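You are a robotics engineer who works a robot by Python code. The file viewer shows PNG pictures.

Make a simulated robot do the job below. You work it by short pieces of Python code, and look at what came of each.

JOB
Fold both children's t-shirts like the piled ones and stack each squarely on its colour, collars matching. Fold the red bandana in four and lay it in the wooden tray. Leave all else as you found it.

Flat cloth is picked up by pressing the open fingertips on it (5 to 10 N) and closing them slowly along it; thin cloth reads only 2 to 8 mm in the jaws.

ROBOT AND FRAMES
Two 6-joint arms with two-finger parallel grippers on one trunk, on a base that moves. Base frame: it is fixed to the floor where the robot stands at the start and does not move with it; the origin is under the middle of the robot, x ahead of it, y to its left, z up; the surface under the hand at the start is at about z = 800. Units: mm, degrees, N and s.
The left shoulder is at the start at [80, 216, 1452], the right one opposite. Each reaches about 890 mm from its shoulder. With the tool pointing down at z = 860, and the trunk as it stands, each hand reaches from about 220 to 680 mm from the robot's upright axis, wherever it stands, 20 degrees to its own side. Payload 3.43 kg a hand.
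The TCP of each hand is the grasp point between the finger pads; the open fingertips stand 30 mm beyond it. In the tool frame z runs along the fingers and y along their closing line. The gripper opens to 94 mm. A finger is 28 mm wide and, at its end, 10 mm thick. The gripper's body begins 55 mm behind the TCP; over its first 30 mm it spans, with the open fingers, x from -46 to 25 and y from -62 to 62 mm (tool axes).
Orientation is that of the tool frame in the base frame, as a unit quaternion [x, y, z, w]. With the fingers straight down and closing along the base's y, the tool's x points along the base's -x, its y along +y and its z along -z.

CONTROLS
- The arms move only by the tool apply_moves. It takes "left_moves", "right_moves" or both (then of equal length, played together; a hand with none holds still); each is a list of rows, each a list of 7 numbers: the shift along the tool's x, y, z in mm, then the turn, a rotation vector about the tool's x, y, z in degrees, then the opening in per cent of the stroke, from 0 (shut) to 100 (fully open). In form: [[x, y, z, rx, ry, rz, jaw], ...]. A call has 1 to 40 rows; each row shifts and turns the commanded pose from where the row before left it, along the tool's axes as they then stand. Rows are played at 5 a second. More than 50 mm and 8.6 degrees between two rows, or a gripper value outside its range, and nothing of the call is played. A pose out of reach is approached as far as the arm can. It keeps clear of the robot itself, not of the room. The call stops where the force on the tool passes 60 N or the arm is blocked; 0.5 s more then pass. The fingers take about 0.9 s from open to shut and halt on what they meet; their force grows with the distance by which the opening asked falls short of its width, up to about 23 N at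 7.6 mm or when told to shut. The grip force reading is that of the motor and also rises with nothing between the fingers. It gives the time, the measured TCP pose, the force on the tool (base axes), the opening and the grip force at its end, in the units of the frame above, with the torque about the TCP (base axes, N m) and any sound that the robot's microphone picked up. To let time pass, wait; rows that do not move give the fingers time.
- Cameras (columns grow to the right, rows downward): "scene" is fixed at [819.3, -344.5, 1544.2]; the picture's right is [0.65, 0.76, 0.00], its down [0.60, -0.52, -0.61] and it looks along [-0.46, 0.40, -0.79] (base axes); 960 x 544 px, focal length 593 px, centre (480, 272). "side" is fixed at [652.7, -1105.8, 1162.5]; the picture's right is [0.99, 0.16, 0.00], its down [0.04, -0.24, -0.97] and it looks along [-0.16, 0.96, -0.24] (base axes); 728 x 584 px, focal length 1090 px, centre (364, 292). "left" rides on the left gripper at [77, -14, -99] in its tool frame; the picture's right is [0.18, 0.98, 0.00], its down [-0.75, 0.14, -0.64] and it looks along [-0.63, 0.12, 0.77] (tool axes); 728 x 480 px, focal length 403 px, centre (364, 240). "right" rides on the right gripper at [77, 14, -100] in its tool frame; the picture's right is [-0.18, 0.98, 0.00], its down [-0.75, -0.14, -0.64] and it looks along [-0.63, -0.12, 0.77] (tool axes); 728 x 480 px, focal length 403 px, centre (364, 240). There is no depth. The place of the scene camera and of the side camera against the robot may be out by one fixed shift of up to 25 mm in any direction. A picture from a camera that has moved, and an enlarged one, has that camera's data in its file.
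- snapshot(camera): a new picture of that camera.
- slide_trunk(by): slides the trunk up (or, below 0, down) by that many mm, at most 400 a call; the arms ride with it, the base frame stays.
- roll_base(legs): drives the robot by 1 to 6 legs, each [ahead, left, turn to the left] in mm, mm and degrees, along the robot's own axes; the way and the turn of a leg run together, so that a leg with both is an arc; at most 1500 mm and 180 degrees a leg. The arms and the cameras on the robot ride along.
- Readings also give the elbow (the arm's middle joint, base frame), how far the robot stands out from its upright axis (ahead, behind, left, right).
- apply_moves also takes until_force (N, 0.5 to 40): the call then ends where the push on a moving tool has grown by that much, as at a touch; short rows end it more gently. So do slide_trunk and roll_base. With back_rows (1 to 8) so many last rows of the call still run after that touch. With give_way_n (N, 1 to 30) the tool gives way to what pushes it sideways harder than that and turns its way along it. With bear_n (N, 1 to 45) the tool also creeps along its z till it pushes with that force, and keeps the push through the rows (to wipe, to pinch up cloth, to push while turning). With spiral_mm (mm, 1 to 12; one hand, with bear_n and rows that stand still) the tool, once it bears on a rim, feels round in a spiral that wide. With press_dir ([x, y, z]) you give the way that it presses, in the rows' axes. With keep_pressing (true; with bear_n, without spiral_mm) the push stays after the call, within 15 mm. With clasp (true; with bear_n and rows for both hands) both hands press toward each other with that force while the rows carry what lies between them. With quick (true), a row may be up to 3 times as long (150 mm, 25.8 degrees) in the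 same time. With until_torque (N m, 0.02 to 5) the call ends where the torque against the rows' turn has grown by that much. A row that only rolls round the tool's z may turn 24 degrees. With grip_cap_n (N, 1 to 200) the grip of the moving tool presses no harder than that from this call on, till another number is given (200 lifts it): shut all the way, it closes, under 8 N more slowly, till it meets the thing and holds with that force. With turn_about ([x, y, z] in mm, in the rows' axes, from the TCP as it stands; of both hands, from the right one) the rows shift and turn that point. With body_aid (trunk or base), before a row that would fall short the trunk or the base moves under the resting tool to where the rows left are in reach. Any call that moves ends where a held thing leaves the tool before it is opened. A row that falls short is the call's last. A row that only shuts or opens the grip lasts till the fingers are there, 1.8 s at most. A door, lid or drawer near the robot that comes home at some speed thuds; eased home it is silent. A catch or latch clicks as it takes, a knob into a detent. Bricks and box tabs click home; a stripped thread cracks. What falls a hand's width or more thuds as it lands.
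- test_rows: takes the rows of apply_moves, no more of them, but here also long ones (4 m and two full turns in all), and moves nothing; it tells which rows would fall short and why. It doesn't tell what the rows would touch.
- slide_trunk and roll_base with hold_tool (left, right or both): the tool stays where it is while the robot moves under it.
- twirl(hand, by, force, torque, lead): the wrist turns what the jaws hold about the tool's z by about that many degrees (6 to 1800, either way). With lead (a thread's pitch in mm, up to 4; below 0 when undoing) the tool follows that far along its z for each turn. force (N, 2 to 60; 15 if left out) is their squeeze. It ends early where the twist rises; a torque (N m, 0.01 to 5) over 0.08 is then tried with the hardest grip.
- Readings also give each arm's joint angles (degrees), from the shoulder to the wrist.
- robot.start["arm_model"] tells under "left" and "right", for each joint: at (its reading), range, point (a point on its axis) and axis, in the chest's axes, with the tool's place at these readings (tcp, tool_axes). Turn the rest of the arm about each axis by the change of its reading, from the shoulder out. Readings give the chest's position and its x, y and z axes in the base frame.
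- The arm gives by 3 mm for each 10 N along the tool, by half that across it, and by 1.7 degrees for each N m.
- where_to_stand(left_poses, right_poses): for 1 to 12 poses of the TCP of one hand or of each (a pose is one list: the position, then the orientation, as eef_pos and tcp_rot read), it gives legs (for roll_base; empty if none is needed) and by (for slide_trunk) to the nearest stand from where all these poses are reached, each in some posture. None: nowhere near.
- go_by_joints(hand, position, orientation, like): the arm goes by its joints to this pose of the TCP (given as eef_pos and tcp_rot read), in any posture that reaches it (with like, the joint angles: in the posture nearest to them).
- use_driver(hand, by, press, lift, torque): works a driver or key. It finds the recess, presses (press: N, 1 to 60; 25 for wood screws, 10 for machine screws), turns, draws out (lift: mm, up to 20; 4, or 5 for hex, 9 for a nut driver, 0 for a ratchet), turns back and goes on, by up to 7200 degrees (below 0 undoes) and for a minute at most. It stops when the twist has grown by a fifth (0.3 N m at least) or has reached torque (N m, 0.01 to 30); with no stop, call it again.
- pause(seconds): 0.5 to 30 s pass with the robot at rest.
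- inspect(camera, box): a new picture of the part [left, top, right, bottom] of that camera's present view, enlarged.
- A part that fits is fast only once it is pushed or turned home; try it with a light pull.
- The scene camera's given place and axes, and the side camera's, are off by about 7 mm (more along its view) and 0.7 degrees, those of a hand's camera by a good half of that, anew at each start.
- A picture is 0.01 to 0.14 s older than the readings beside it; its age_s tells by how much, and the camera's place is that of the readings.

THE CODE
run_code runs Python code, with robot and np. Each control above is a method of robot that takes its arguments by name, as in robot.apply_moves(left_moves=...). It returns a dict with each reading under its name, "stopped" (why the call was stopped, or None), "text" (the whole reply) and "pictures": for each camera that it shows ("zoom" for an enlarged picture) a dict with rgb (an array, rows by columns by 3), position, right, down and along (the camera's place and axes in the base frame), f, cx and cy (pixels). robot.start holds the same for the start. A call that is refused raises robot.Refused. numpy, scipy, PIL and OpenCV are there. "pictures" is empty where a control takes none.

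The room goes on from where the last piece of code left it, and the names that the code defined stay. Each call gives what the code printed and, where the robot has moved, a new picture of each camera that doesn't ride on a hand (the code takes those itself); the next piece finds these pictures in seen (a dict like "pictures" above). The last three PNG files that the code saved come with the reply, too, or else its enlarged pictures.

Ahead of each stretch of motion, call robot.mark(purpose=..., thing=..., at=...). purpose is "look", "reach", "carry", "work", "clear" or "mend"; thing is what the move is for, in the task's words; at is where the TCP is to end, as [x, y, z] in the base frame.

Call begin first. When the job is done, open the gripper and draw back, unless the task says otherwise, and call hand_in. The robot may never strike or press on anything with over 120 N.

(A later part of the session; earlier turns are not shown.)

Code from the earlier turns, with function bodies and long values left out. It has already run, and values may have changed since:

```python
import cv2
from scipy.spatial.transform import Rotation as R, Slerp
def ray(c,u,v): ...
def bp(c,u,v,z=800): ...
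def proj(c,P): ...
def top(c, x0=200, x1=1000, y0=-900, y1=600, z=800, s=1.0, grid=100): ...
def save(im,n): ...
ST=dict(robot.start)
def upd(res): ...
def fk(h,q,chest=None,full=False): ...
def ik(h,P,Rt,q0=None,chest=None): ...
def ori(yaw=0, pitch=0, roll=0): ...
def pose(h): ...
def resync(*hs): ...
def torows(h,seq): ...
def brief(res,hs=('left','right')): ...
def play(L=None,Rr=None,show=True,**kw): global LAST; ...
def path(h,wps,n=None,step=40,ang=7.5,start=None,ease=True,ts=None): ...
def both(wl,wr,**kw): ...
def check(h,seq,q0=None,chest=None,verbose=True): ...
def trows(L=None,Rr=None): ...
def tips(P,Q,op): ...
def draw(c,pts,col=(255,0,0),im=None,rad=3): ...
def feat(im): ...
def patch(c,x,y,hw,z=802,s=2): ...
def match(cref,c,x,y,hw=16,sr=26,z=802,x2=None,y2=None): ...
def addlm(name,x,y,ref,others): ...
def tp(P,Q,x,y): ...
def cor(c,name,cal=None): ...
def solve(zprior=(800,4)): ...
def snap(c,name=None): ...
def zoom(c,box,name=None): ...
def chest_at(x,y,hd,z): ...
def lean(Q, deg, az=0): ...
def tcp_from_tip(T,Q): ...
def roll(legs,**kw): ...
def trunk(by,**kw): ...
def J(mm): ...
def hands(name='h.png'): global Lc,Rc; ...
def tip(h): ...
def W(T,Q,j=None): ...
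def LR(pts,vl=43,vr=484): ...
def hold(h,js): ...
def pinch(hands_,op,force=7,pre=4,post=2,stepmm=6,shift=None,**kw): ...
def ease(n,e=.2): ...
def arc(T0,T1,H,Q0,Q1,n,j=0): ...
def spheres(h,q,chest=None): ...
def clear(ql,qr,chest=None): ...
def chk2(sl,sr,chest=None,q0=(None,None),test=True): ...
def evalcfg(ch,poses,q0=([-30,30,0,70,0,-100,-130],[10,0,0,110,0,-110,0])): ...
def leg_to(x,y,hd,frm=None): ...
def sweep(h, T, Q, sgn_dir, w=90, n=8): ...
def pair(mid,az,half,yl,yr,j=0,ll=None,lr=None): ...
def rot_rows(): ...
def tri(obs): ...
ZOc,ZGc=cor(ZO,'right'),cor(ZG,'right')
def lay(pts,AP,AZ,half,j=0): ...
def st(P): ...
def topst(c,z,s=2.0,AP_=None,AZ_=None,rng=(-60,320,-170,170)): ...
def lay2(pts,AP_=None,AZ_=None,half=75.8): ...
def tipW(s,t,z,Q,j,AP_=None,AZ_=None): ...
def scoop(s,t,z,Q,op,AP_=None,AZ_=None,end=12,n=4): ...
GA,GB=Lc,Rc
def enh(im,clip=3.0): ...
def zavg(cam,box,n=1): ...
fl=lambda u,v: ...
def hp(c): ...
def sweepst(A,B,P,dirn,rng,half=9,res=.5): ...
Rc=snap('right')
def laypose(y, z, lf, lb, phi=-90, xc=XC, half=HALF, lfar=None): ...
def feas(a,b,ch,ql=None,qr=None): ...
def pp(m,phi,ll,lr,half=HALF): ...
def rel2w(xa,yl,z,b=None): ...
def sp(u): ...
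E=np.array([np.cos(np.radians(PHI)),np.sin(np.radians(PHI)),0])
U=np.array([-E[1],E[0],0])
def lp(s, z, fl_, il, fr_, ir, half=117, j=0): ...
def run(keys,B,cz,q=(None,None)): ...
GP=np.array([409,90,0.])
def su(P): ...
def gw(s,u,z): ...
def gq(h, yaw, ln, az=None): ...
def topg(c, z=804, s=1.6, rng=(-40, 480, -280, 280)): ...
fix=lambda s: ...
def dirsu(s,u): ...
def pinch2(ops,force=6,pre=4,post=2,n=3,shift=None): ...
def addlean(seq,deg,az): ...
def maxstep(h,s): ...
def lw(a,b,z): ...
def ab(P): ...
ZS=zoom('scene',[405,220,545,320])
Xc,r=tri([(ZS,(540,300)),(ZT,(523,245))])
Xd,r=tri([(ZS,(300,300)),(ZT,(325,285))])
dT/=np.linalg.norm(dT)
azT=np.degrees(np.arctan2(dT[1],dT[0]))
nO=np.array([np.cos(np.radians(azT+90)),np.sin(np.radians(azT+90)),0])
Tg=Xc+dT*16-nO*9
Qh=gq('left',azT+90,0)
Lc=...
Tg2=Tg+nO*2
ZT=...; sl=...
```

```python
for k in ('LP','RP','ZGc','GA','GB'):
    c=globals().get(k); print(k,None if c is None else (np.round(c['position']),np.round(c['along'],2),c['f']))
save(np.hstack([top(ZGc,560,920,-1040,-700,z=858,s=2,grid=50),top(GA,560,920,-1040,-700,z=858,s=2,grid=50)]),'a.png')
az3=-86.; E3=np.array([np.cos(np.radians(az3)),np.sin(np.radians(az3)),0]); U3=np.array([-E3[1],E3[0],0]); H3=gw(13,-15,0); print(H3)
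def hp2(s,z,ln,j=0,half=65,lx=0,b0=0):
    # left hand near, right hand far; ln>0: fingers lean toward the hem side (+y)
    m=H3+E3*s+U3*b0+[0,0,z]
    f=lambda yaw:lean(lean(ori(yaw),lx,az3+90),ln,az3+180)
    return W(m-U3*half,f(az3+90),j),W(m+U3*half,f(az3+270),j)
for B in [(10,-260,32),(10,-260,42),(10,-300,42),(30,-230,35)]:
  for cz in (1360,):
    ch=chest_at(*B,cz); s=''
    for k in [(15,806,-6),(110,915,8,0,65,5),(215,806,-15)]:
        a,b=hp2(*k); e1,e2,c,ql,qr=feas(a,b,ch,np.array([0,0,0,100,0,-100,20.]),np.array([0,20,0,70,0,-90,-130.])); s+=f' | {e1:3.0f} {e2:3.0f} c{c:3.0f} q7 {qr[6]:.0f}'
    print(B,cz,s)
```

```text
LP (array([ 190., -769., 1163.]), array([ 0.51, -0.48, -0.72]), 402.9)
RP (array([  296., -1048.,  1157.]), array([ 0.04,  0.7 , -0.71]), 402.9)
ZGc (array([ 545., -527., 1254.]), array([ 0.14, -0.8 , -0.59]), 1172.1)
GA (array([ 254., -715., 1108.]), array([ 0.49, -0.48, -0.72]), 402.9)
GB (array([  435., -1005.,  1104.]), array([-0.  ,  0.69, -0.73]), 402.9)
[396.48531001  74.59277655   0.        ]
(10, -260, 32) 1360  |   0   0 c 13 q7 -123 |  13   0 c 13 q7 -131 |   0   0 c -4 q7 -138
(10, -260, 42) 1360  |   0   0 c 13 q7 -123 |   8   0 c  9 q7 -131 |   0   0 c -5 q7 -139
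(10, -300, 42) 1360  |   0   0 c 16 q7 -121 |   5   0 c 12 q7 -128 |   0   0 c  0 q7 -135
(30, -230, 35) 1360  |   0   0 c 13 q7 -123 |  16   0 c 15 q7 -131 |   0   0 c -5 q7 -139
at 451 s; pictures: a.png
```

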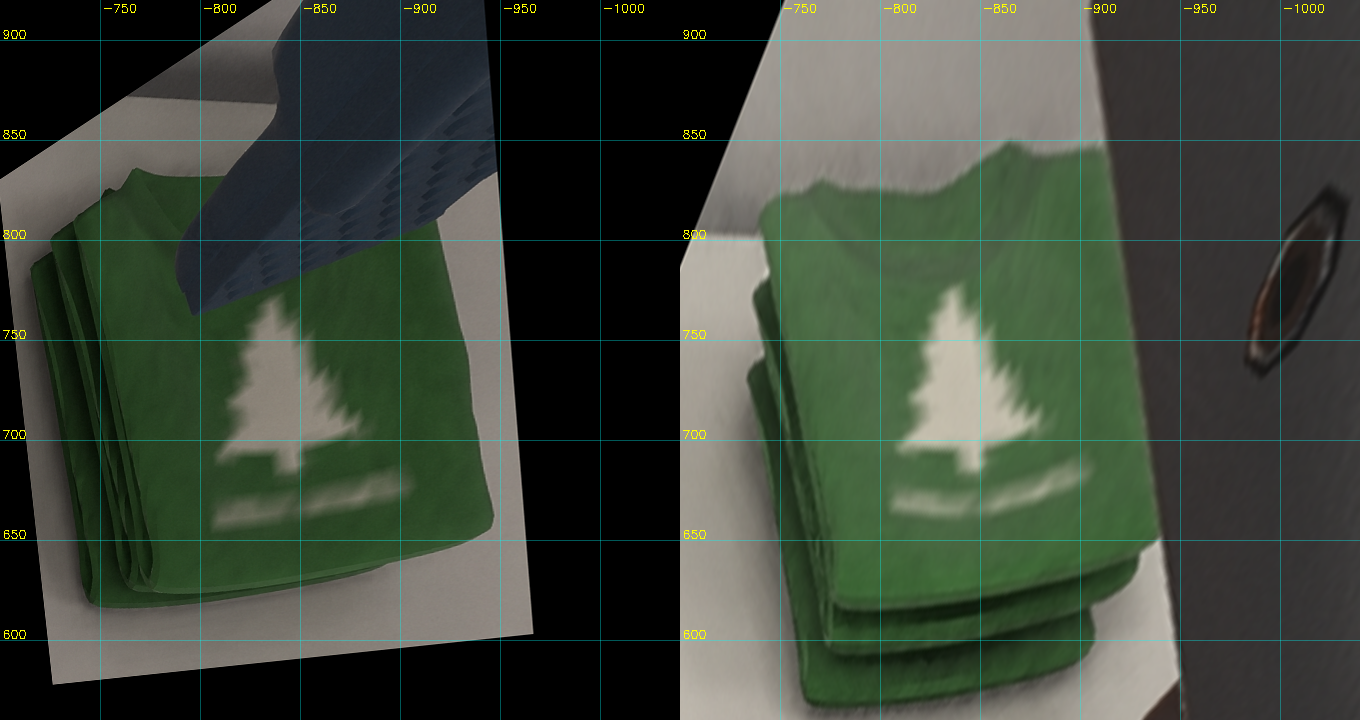

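```python
def hp2(s,z,ln,j=0,half=67,lx=5,b0=0,lxr=0):
    m=H3+E3*s+U3*b0+[0,0,z]
    f=lambda yaw,l:lean(lean(ori(yaw),l,az3+90),ln,az3+180)
    return W(m-U3*half,f(az3+90,lx),j),W(m+U3*half,f(az3+270,lxr),j)
def closest(ql,qr,ch):
    a,ra=spheres('left',ql,ch);b,rb=spheres('right',qr,ch); d=np.linalg.norm(a[:,None]-b[None],axis=-1)-ra[:,None]-rb[None]; i,k=np.unravel_index(d.argmin(),d.shape); return int(i),int(k),len(a)
for off,hd in [(200,30),(260,35),(320,40),(380,45)]:
    s=''
    for k in [(0,806,-5),(0,806,-15),(0,915,8,0,67,10,0,3),(0,820,25)]:
        ch=chest_at(0,H3[1]-off,hd,1360)
        a,b=hp2(*k); e1,e2,c,ql,qr=feas(a,b,ch,np.array([0,0,0,100,0,-100,20.]),np.array([0,20,0,70,0,-90,-130.])); s+=f' | {e1:3.0f} {e2:3.0f} c{c:3.0f} {closest(ql,qr,ch)}'
    print(off,hd,s)
```

```text
200 30  |   0   0 c 20 (18, 13, 31) |   0   0 c 25 (18, 14, 31) |   1   0 c 27 (18, 13, 31) |   0   0 c -4 (18, 13, 31)
260 35  |   0   0 c 27 (18, 14, 31) |   0   0 c 31 (18, 14, 31) |   0   0 c 34 (18, 14, 31) |   0   0 c  8 (18, 13, 31)
320 40  |   0   0 c 32 (18, 14, 31) |   0   0 c 36 (18, 14, 31) |   0   0 c 38 (18, 14, 31) |   0   0 c 18 (18, 13, 31)
380 45  |   0   0 c 36 (18, 14, 31) |   0   0 c 40 (23, 23, 31) |   0   0 c 42 (18, 14, 31) |   0   0 c 25 (18, 14, 31)
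at 451 s; pictures: none, as the robot has not moved
```

```python
resync()
B3=(0,-361,42); Bn=ST['robot x, y, heading']
def move_frame(k,Bfrom,Bto):
    # pose k (world) as seen from stance Bfrom, expressed in the world for stance Bto
    Rz=R.from_euler('z',Bto[2]-Bfrom[2],degrees=True); p=np.array(k[0])-[Bfrom[0],Bfrom[1],0]
    return (Rz.apply(p)+[Bto[0],Bto[1],0],Rz*k[1],k[2])
a,b=hp2(12,885,-2,J(34),lx=7,lxr=0)
T0=tip('right'); nC=np.array([np.cos(np.radians(24)),np.sin(np.radians(24)),0])
wl=[W(gw(29,-44,815),gq('left',4,-11),J(20)),W(gw(29,-12,814),gq('left',4,-4),J(22)),W(gw(35,0,840),gq('left',6,0),J(24)),move_frame(a,B3,Bn)]
wr=[W(T0+nC*5+[0,0,1],gq('right',24,-11),J(20)),W(T0+nC*24+[0,0,-2],gq('right',24,-5),J(22)),W(T0+nC*32+[0,0,30],gq('right',26,0),J(24)),move_frame(b,B3,Bn)]
ts=[.15,.35,.52,1]
sl=fix(path('left',wl,n=20,ts=ts)); sr=fix(path('right',wr,n=20,ts=ts)); print(maxstep('left',sl),maxstep('right',sr))
ch=chest_at(*B3,1360)
for k in [(15,806,-5,0,67,4),(95,910,8,0,67,10,0,3)]:
    a,b=hp2(*k); print([np.round(x) for x in feas(a,b,ch,np.array([0,0,0,100,0,-100,20.]),np.array([0,20,0,70,0,-90,-130.]))])
if chk2(sl,sr):
    robot.mark(purpose='clear',thing='green t-shirt, near flap',at=[float(x) for x in sr[-1][0]])
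    play(sl,sr)
```

```text
(np.float64(14.6), np.float64(5.7)) (np.float64(20.1), np.float64(3.4))
[np.float64(0.0), np.float64(4.0), np.float64(36.0), array([-13.,  16.,   0.,  84.,   6., -98., -24.]), array([ -23.,   56.,    0.,   12.,   -3.,  -72., -118.])]
[np.float64(0.0), np.float64(0.0), np.float64(38.0), array([ -29.,   10.,    0.,  110.,   -7., -109.,  -12.]), array([ -17.,   25.,    0.,   89.,    2., -106., -124.])]
left n 20 worst 0.0 min [ -13.   16.    0.   82.    0. -113.  -86.] max [  -4.   18.    0.   98.    5. -104.  -23.] maxstep 7.4
right n 20 worst 0.0 min [ -22.   32.    0.   48.   -2. -103. -120.] max [-11.  46.   0.  68.  -0. -96. -98.] maxstep 4.7
clearance min 44 at 19 end 44
every row is in reach
t 455.9 stopped: None
  left [411.3 -31.8 914.3] z-ax [ 0.08 -0.1  -0.99] y-ax [ 0.56  0.83 -0.03] F [0.5, -0.6, -0.4] open 33.0 grip 0.1 q [-13.3, 16.6, 0.0, 97.3, 4.9, -108.5, -22.7] err [ 1.  -0.3 -0.5]
  right [ 523.5 -108.5  914.8] z-ax [-0.02 -0.03 -1.  ] y-ax [-0.56 -0.83  0.03] F [-0.9, -1.2, -0.4] open 34.6 grip 0.1 q [-22.4, 45.4, 0.0, 49.1, -1.1, -96.2, -119.8] err [-0.8  0.2 -0.2]
at 456 s; pictures: scene, side
```

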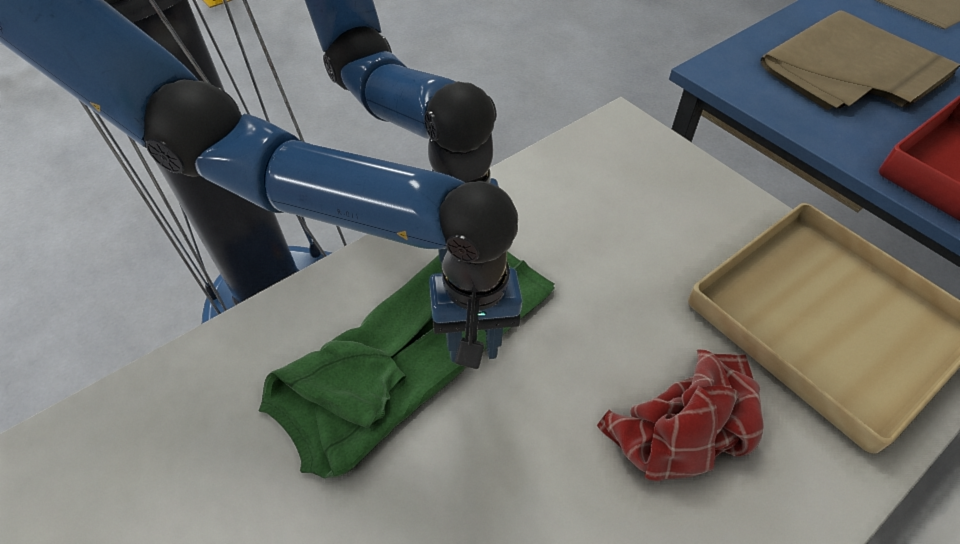

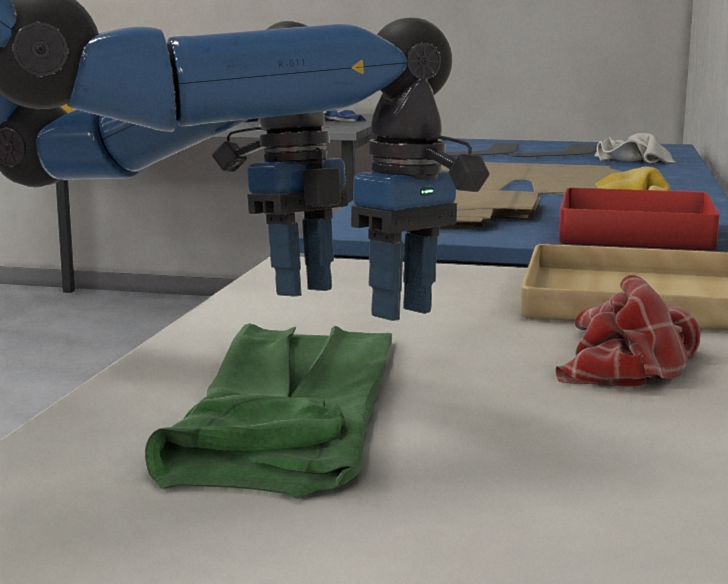

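```python
B3=(15,-350,44)
robot.mark(purpose='reach',thing='green t-shirt, hem',at=[float(x) for x in hp2(15,806,-5)[0][0]])
roll([leg_to(*B3)])
hands(); Sc=snap('scene')
def top3(c,z=808,s=2.0,rng=(-40,460,-130,130)):
    global GP,E,U
    sv=GP,E,U; GP,E,U=H3,E3,U3
    try: return topg(c,z,s,rng)
    finally: GP,E,U=sv
def s3(P): P=np.array(P)-H3; return np.round([P@E3,P@U3,P[2]],0)
save(np.vstack([enh(top3(Sc)),enh(top3(Lc))[100:420],enh(top3(Rc))[60:380]]),'t.png'); print(s3(tip('left')),s3(tip('right')))
```

```text
None [11.7, -352.2, 44.1] [14.5, -352.2, 1360.0]
[-12. -65. 885.] [-15.  67. 885.]
at 458 s; pictures: scene, side, h.png, t.png
```

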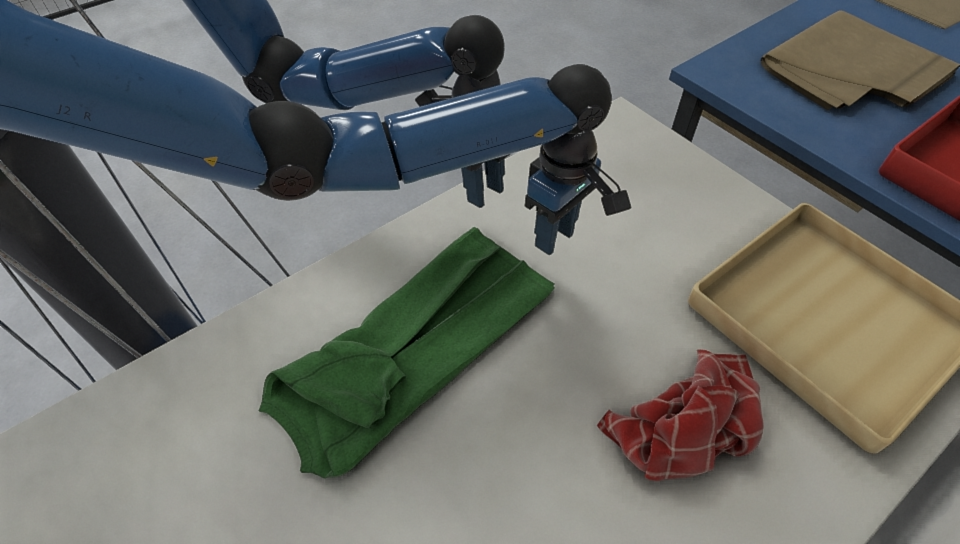

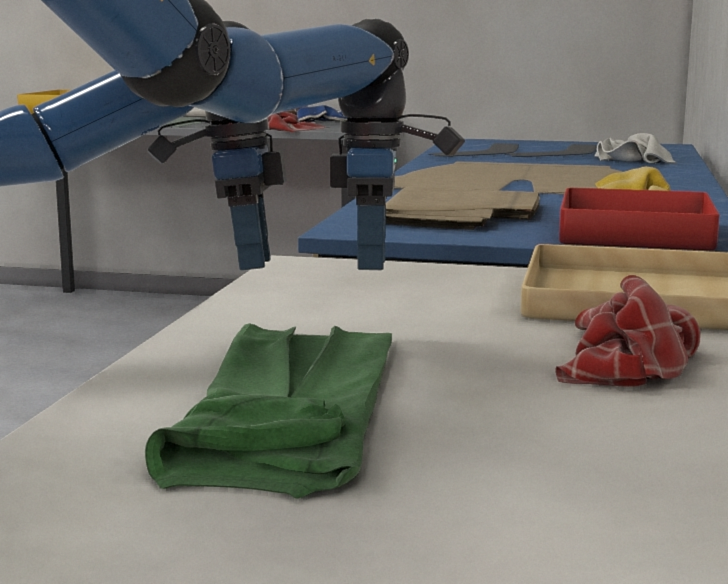

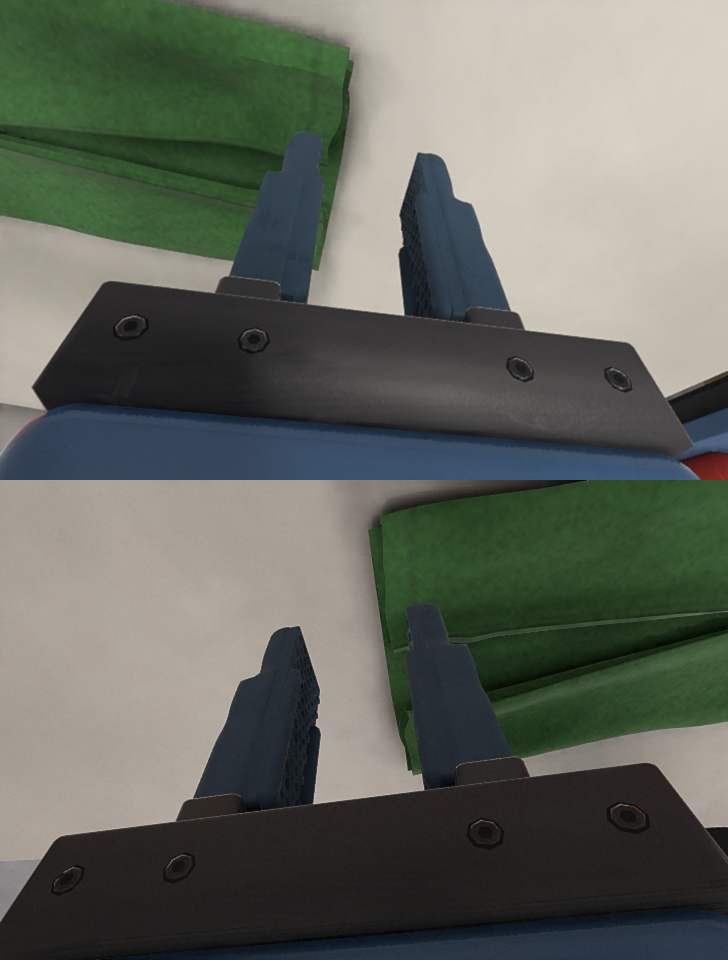

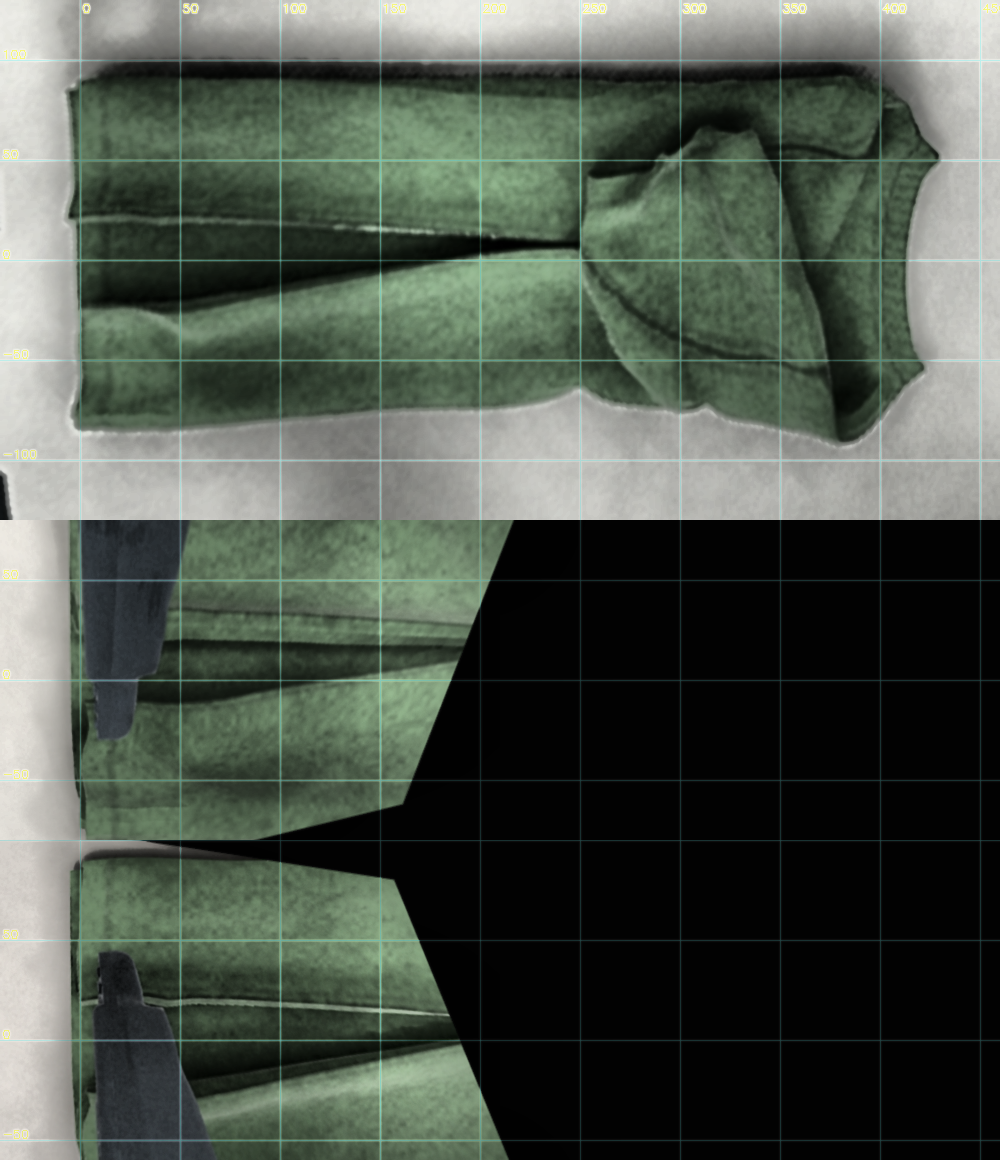

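```python
resync()
a0,b0=hp2(8,835,-6,J(34),lx=4,b0=4); a,b=hp2(10,806,-7,J(34),lx=3,b0=4)
sl=path('left',[a0,a],n=7,ts=[.6,1]); sr=path('right',[b0,b],n=7,ts=[.6,1])
if chk2(sl,sr):
    play(sl,sr)
    pinch2({'left':34,'right':34},force=6,shift={'left':E3*17,'right':E3*17})
    print(s3(tip('left')),s3(tip('right'))); hands(); Sc=snap('scene'); save(enh(top3(Sc)),'t.png')
```

```text
left n 7 worst 0.0 min [ -14.   16.    0.   82.    5. -108.  -24.] max [ -13.   17.    0.   96.    8. -100.  -23.] maxstep 3.0
right n 7 worst 0.0 min [ -22.   45.    0.   22.   -3.  -96. -120.] max [ -22.   52.    0.   49.   -1.  -80. -117.] maxstep 7.1
clearance min 36 at 6 end 36
every row is in reach
t 460.6 stopped: None
  left [332.5  64.1 835.9] z-ax [ 0.06 -0.12 -0.99] y-ax [-0.07  0.99 -0.12] F [-1.2, 1.7, 1.4] open 33.0 grip 0.2 q [-14.3, 16.9, 0.0, 82.4, 7.6, -99.6, -24.4] err [-0.   0.3  0.2]
  right [467.4  73.1 836.3] z-ax [ 0.01 -0.12 -0.99] y-ax [ 0.07 -0.99  0.12] F [0.2, -0.1, -0.6] open 33.9 grip 0.0 q [-21.9, 50.9, 0.0, 23.6, -3.4, -80.8, -117.4] err [-0.4 -0.1  0.5]
t 463.2 stopped: None
  left [333.7  46.4 834.4] z-ax [ 0.06 -0.12 -0.99] y-ax [-0.07  0.99 -0.12] F [-0.1, 1.5, 5.6] open 3.8 grip 23.1 q [-16.2, 15.9, 0.0, 83.5, 7.8, -99.6, -22.6] err [-0.  -0.4 -1.3]
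  right [468.7  57.1 832.9] z-ax [ 0.   -0.12 -0.99] y-ax [ 0.07 -0.99  0.12] F [-0.1, -0.8, 6.1] open 6.4 grip 13.0 q [-21.0, 44.9, 0.0, 34.8, -3.2, -85.9, -118.6] err [-0.2  0.8 -2.9]
[ 27. -63. 805.] [ 26.  71. 803.]
at 463 s; pictures: scene, side, h.png, t.png
```

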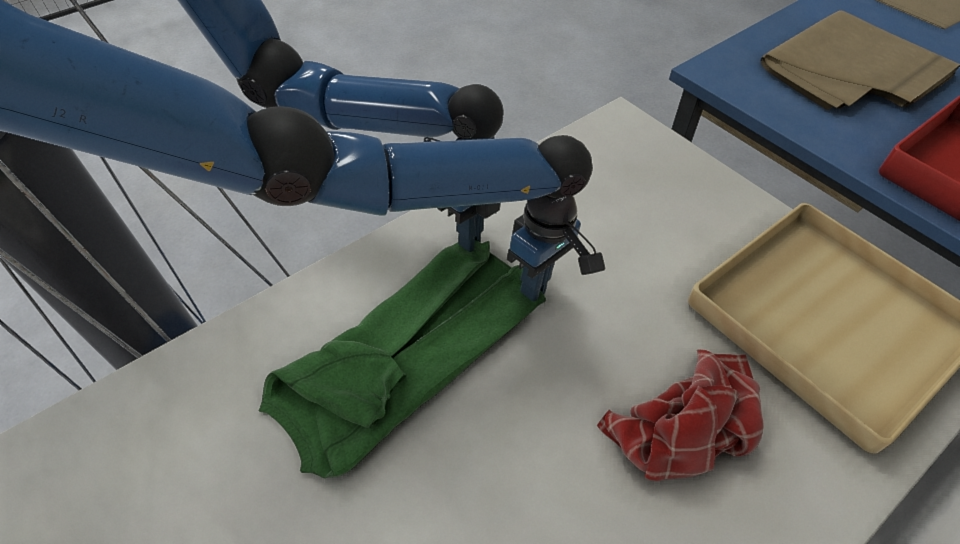

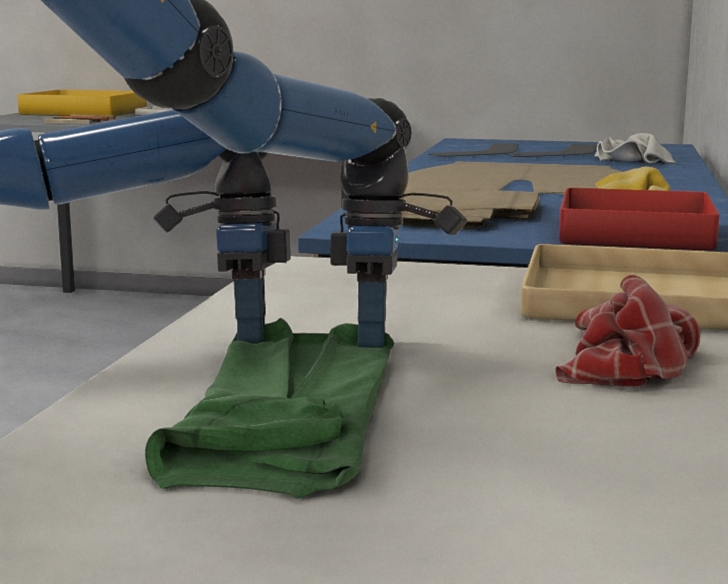

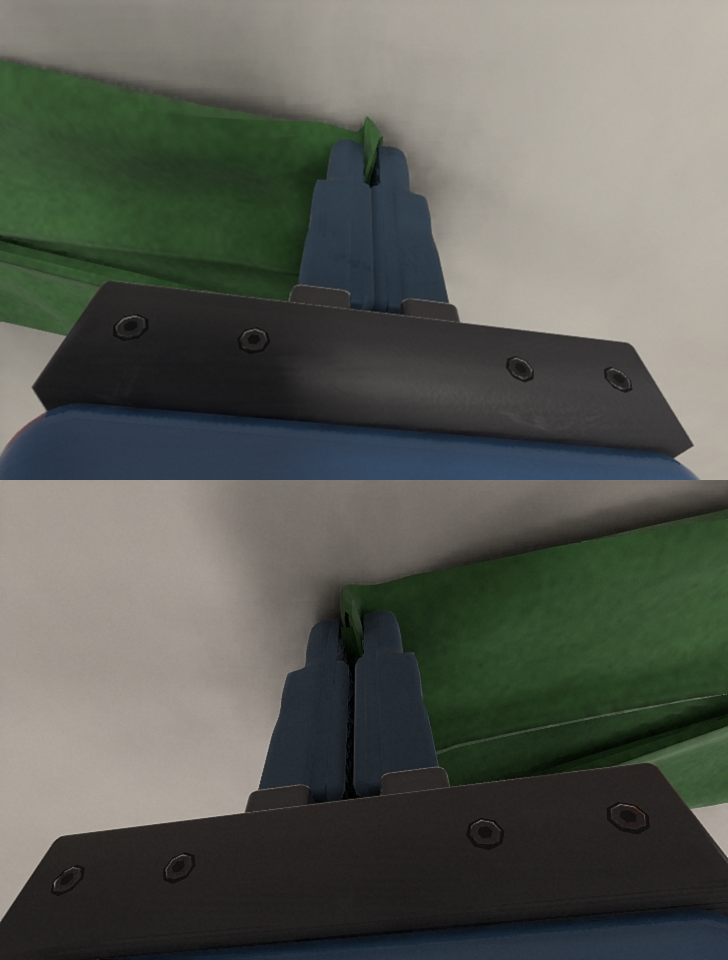

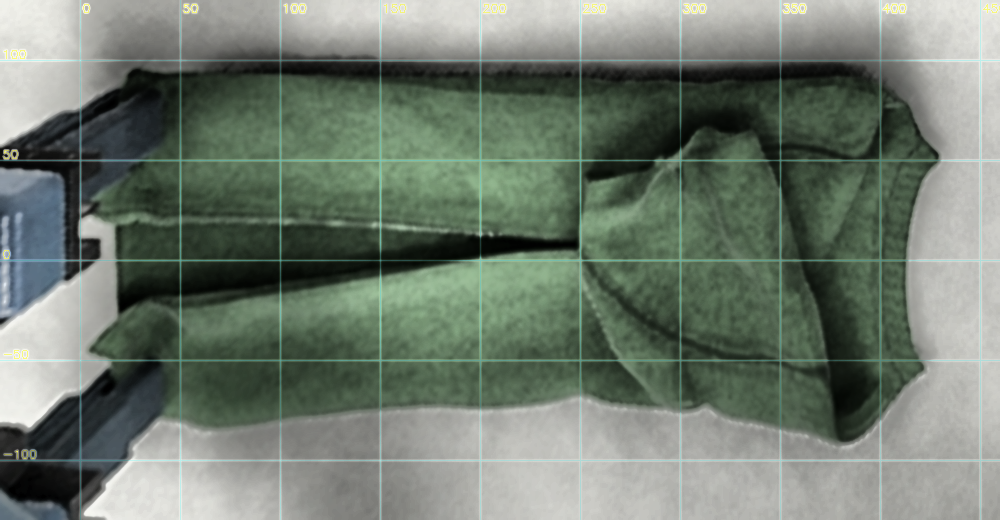

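```python
K=[hp2(45,850,-5,0,lx=6,b0=4,lxr=1),hp2(105,908,2,0,lx=11,b0=4,lxr=3)]
sl=path('left',[k[0] for k in K],n=9,ts=[.42,1]); sr=path('right',[k[1] for k in K],n=9,ts=[.42,1])
if chk2(sl,sr):
    robot.mark(purpose='work',thing='green t-shirt, fold the hem up to the collar',at=[float(x) for x in hp2(385,832,15)[0][0]])
    r=play(sl,sr)
    if not r['stopped']:
        x,y,h=ST['robot x, y, heading']
        roll([leg_to(x+E3[0]*160,y+E3[1]*160,h)])
        print(s3(tip('left')),s3(tip('right')),ST['left_opening'],ST['right_opening']); hands(); Sc=snap('scene'); save(enh(top3(Sc)),'t.png')
```

```text
left n 9 worst 0.0 min [ -30.   10.    0.   84.    0. -109.  -22.] max [ -16.   16.    0.  111.    8. -100.  -10.] maxstep 4.0
right n 9 worst 0.0 min [ -21.   24.    0.   37.   -3. -111. -125.] max [ -16.   44.    0.   91.   -1.  -87. -119.] maxstep 8.7
clearance min 33 at 0 end 43
every row is in reach
t 465.5 stopped: None
  left [335.1 -34.6 939.4] z-ax [ 0.19  0.05 -0.98] y-ax [-0.07  1.    0.03] F [1.4, 0.3, -0.8] open 3.8 grip 22.7 q [-29.7, 9.4, 0.0, 111.6, 0.1, -109.7, -10.6] err [-0.2  1.4  2. ]
  right [472.5 -28.1 937.1] z-ax [ 0.05  0.03 -1.  ] y-ax [ 0.07 -1.   -0.03] F [-0.2, 0.6, -1.2] open 4.8 grip 22.9 q [-15.8, 23.2, 0.0, 91.9, -1.8, -111.9, -124.7] err [-0.6 -1.7 -0.8]
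None [25.6, -507.4, 44.2] [25.6, -513.2, 1360.0]
[266. -63. 910.] [268.  70. 908.] 3.8 4.8
at 468 s; pictures: scene, side, h.png, t.png
```

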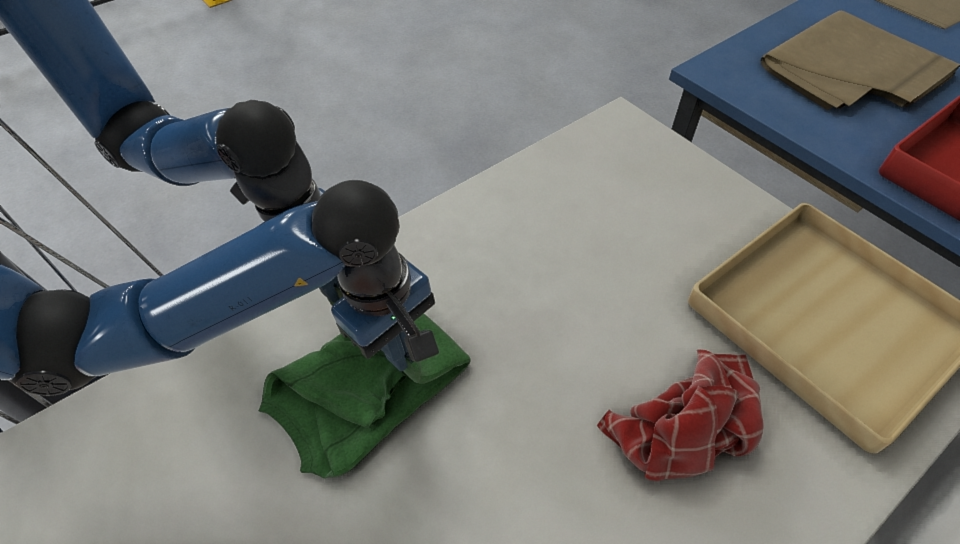

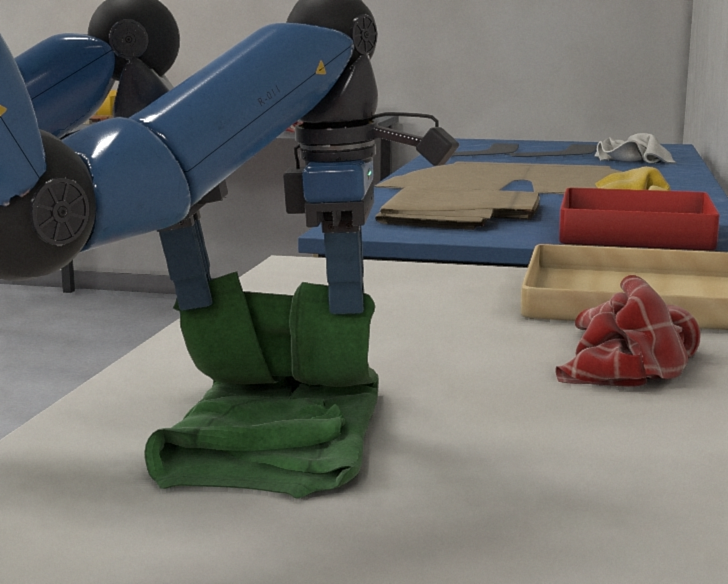

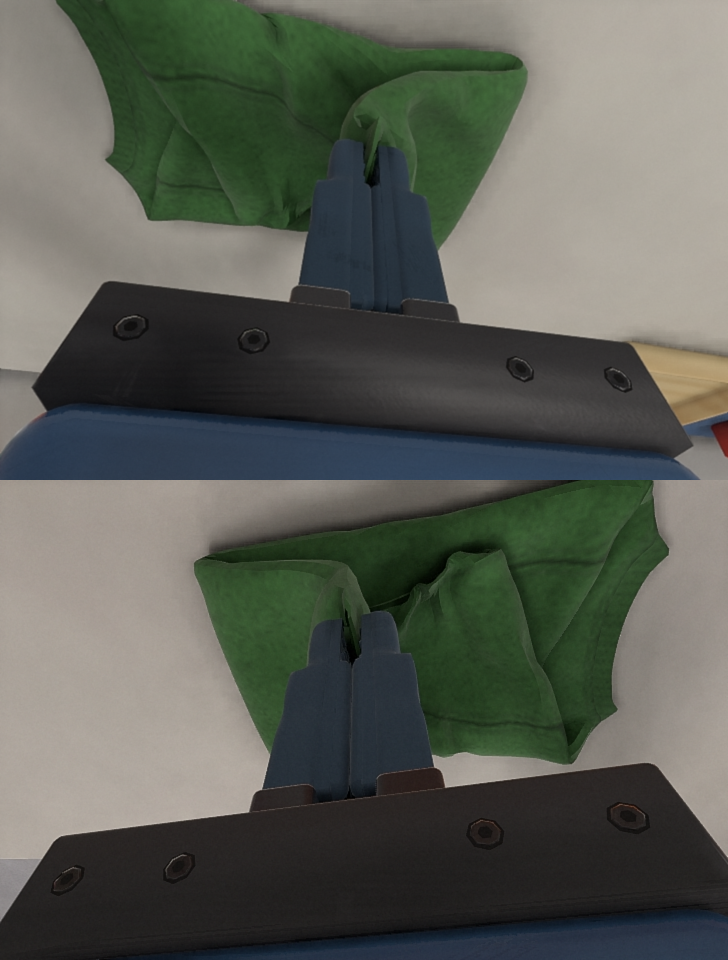

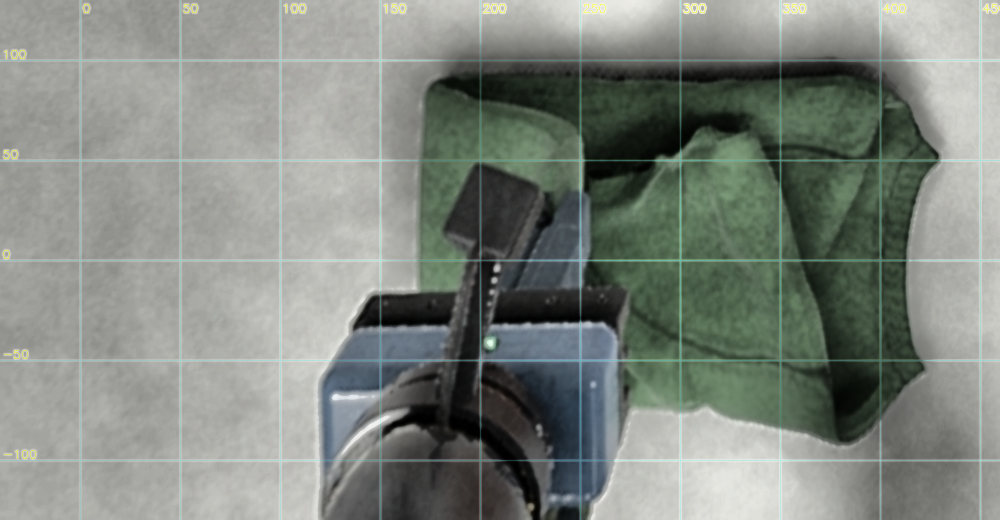

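```python
resync()
def hq(s,zl,zr,lnl,lnr,j=0,lx=6,lxr=0,half=67,b0=4):
    return hp2(s,zl,lnl,j,half,lx,b0,lxr)[0],hp2(s,zr,lnr,j,half,lx,b0,lxr)[1]
K=[hq(335,892,890,6,12,lx=10,lxr=2),hq(386,828,822,12,20,lx=6)]
sl=path('left',[k[0] for k in K],n=11,ts=[.5,1]); sr=path('right',[k[1] for k in K],n=11,ts=[.5,1])
if chk2(sl,sr):
    play(sl,sr); print(s3(tip('left')),s3(tip('right'))); hands(); Sc=snap('scene'); save(np.vstack([enh(top3(Sc)),enh(top3(Lc,z=815)),enh(top3(Rc,z=815))])[:,380:],'t.png')
```

```text
left n 11 worst 0.0 min [ -53.    8.    0.   96.  -13. -110.  -10.] max [ -31.    9.    0.  112.   -0. -102.    9.] maxstep 3.5
right n 11 worst 0.0 min [ -15.   -1.    0.   93.   -1. -112. -141.] max [   4.   22.    0.  108.   16.  -93. -125.] maxstep 3.8
clearance min 27 at 10 end 27
every row is in reach
t 470.1 stopped: None
  left [ 357.8 -320.5  856.9] z-ax [ 0.09  0.21 -0.97] y-ax [-0.07  0.98  0.21] F [0.9, -0.2, -1.1] open 3.8 grip 23.4 q [-53.1, 9.4, 0.0, 95.9, -13.3, -101.5, 9.1] err [-0.1  0.8 -0.3]
  right [ 494.7 -314.4  849.8] z-ax [-0.02  0.34 -0.94] y-ax [ 0.07 -0.94 -0.34] F [-0.1, -0.5, -1.7] open 4.5 grip 23.5 q [3.9, -0.7, 0.0, 105.5, 15.9, -92.5, -141.3] err [-0.3  1.3 -0.4]
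[385. -63. 828.] [385.  71. 822.]
at 470 s; pictures: scene, side, h.png, t.png
```

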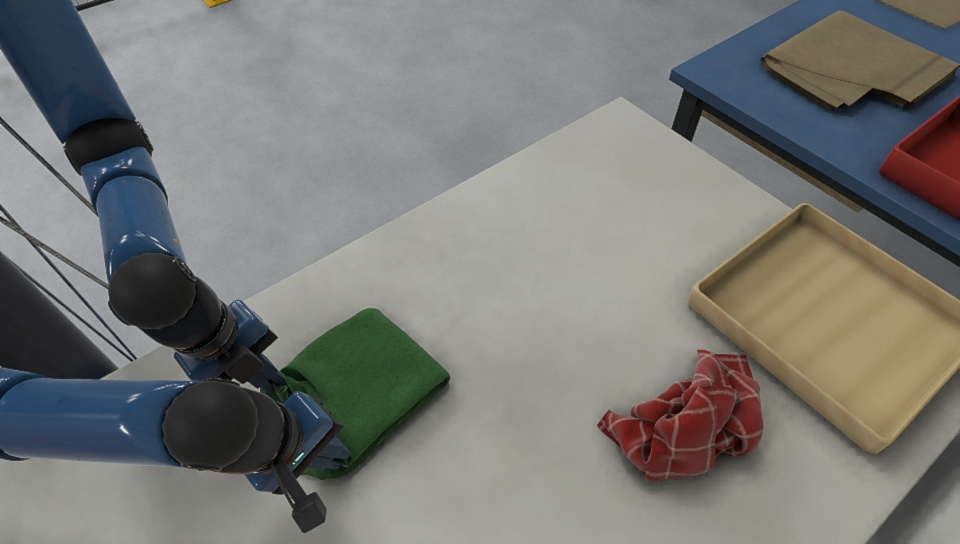

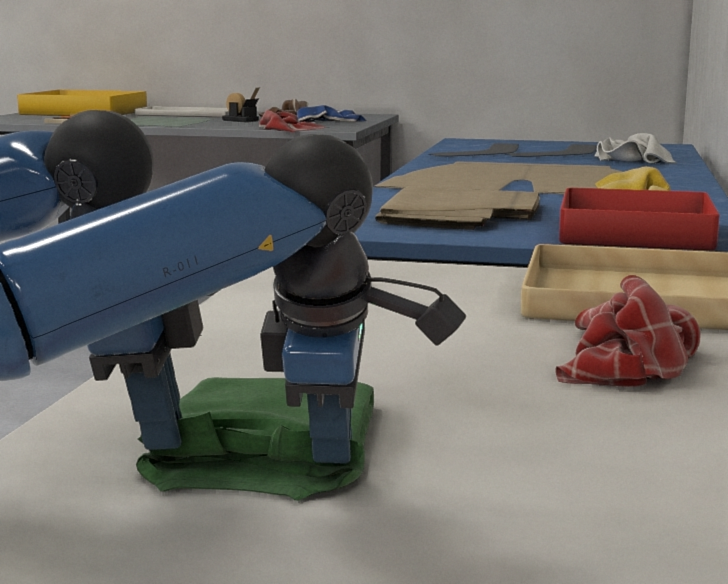

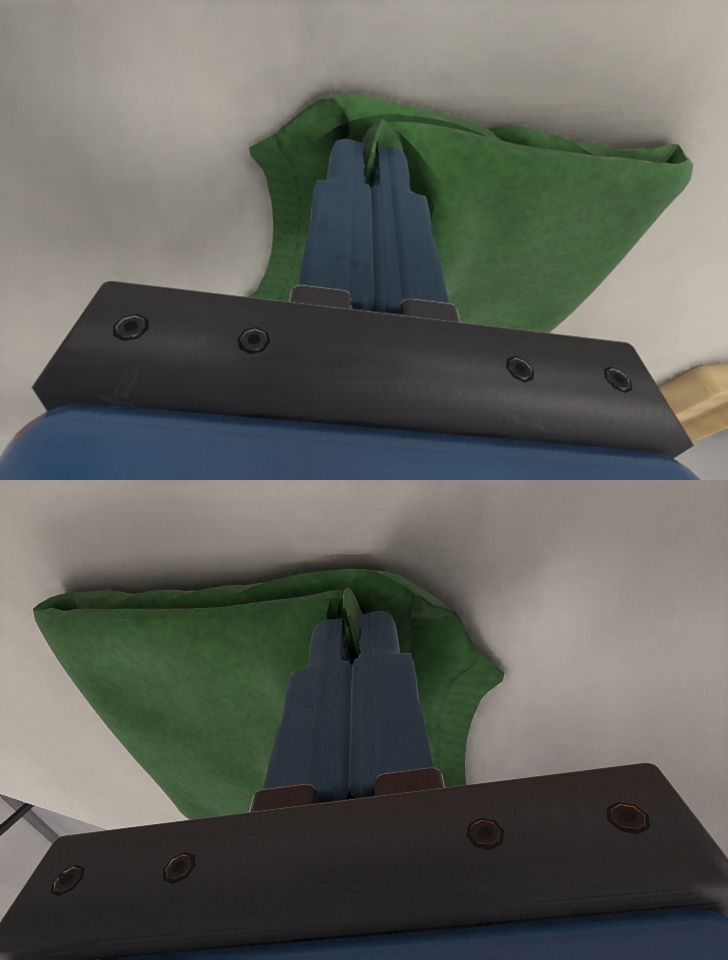

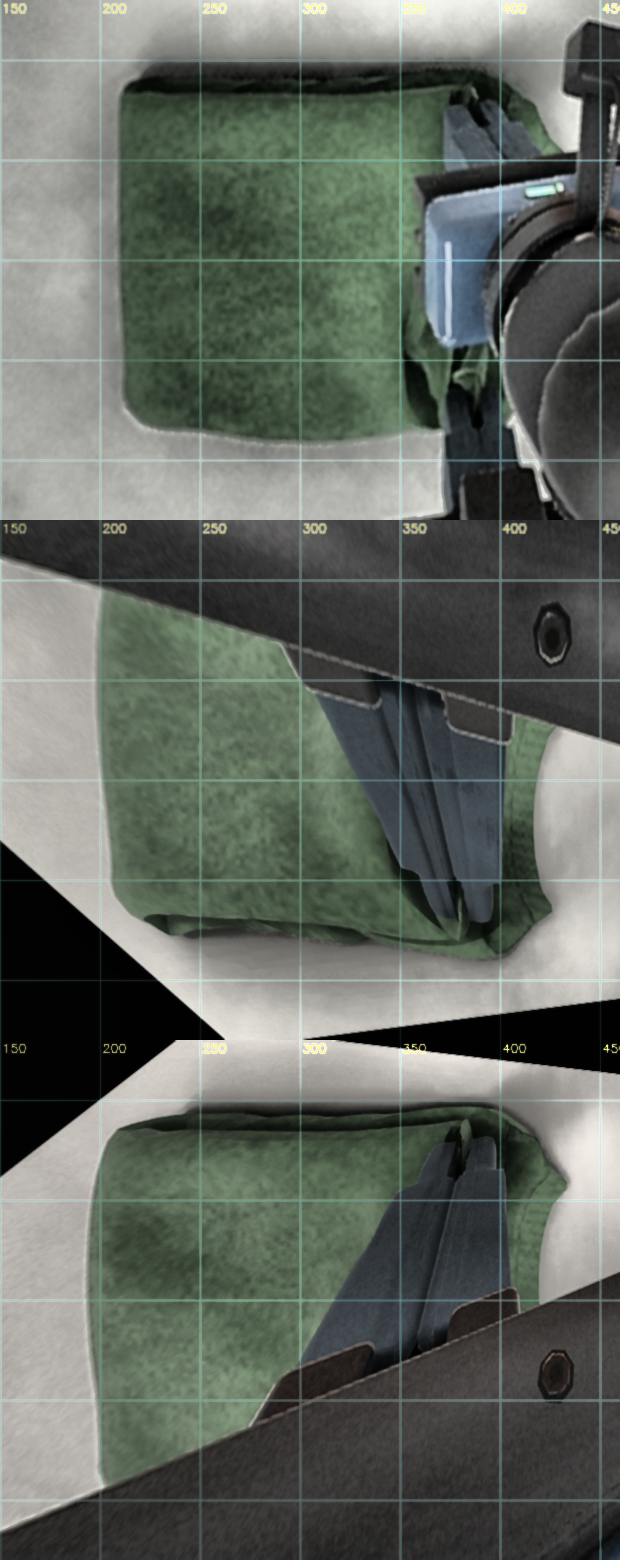

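```python
resync()
K=[hq(396,827,822,8,16,J(22),lx=6),hq(426,820,817,0,8,J(24),lx=6),hq(432,845,843,0,8,J(26),lx=8),hq(330,890,890,-3,0,J(32),lx=9,lxr=2),hq(228,872,872,-10,-10,J(40),lx=6,lxr=0,half=65,b0=7)]
ts=[.12,.3,.42,.72,1]
sl=fix(path('left',[k[0] for k in K],n=22,ts=ts)); sr=fix(path('right',[k[1] for k in K],n=22,ts=ts)); print(maxstep('left',sl))
if chk2(sl,sr):
    robot.mark(purpose='work',thing='green t-shirt, smooth the hem and go to the fold end',at=[float(x) for x in sl[-1][0]])
    play(sl,sr); hands(); Sc=snap('scene'); ZT=zoom('side',[125,350,405,510]); save(enh(ZT['rgb']),'b.png'); save(np.vstack([enh(top3(Sc,z=815)),enh(top3(Lc,z=815)),enh(top3(Rc,z=815))])[:,380:],'t.png')
```

```text
(np.float64(23.3), np.float64(2.2))
left n 22 worst 0.0 min [ -53.    8.    0.   96.  -13. -110.  -16.] max [-19.  15.   0. 109.  12. -99.  12.] maxstep 3.5
right n 22 worst 0.0 min [ -19.   -1.    0.   64.   -5. -114. -142.] max [   4.   36.    0.  111.   16.  -93. -122.] maxstep 7.5
clearance min 27 at 0 end 36
every row is in reach
t 475.0 stopped: None
  left [ 351.  -151.8  901.8] z-ax [ 0.11 -0.16 -0.98] y-ax [-0.07  0.98 -0.17] F [1.1, 0.1, 0.3] open 39.7 grip 0.1 q [-19.4, 14.6, 0.0, 97.3, 12.1, -109.5, -16.0] err [-0.   0.1  0.4]
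  right [ 483.9 -142.3  902.1] z-ax [ 0.01 -0.17 -0.98] y-ax [ 0.07 -0.98  0.17] F [-0.4, 0.2, -0.7] open 38.4 grip 0.0 q [-19.5, 35.9, 0.0, 63.6, -5.2, -108.1, -121.6] err [0.  0.3 0.6]
at 475 s; pictures: scene, side, h.png, b.png, t.png
```

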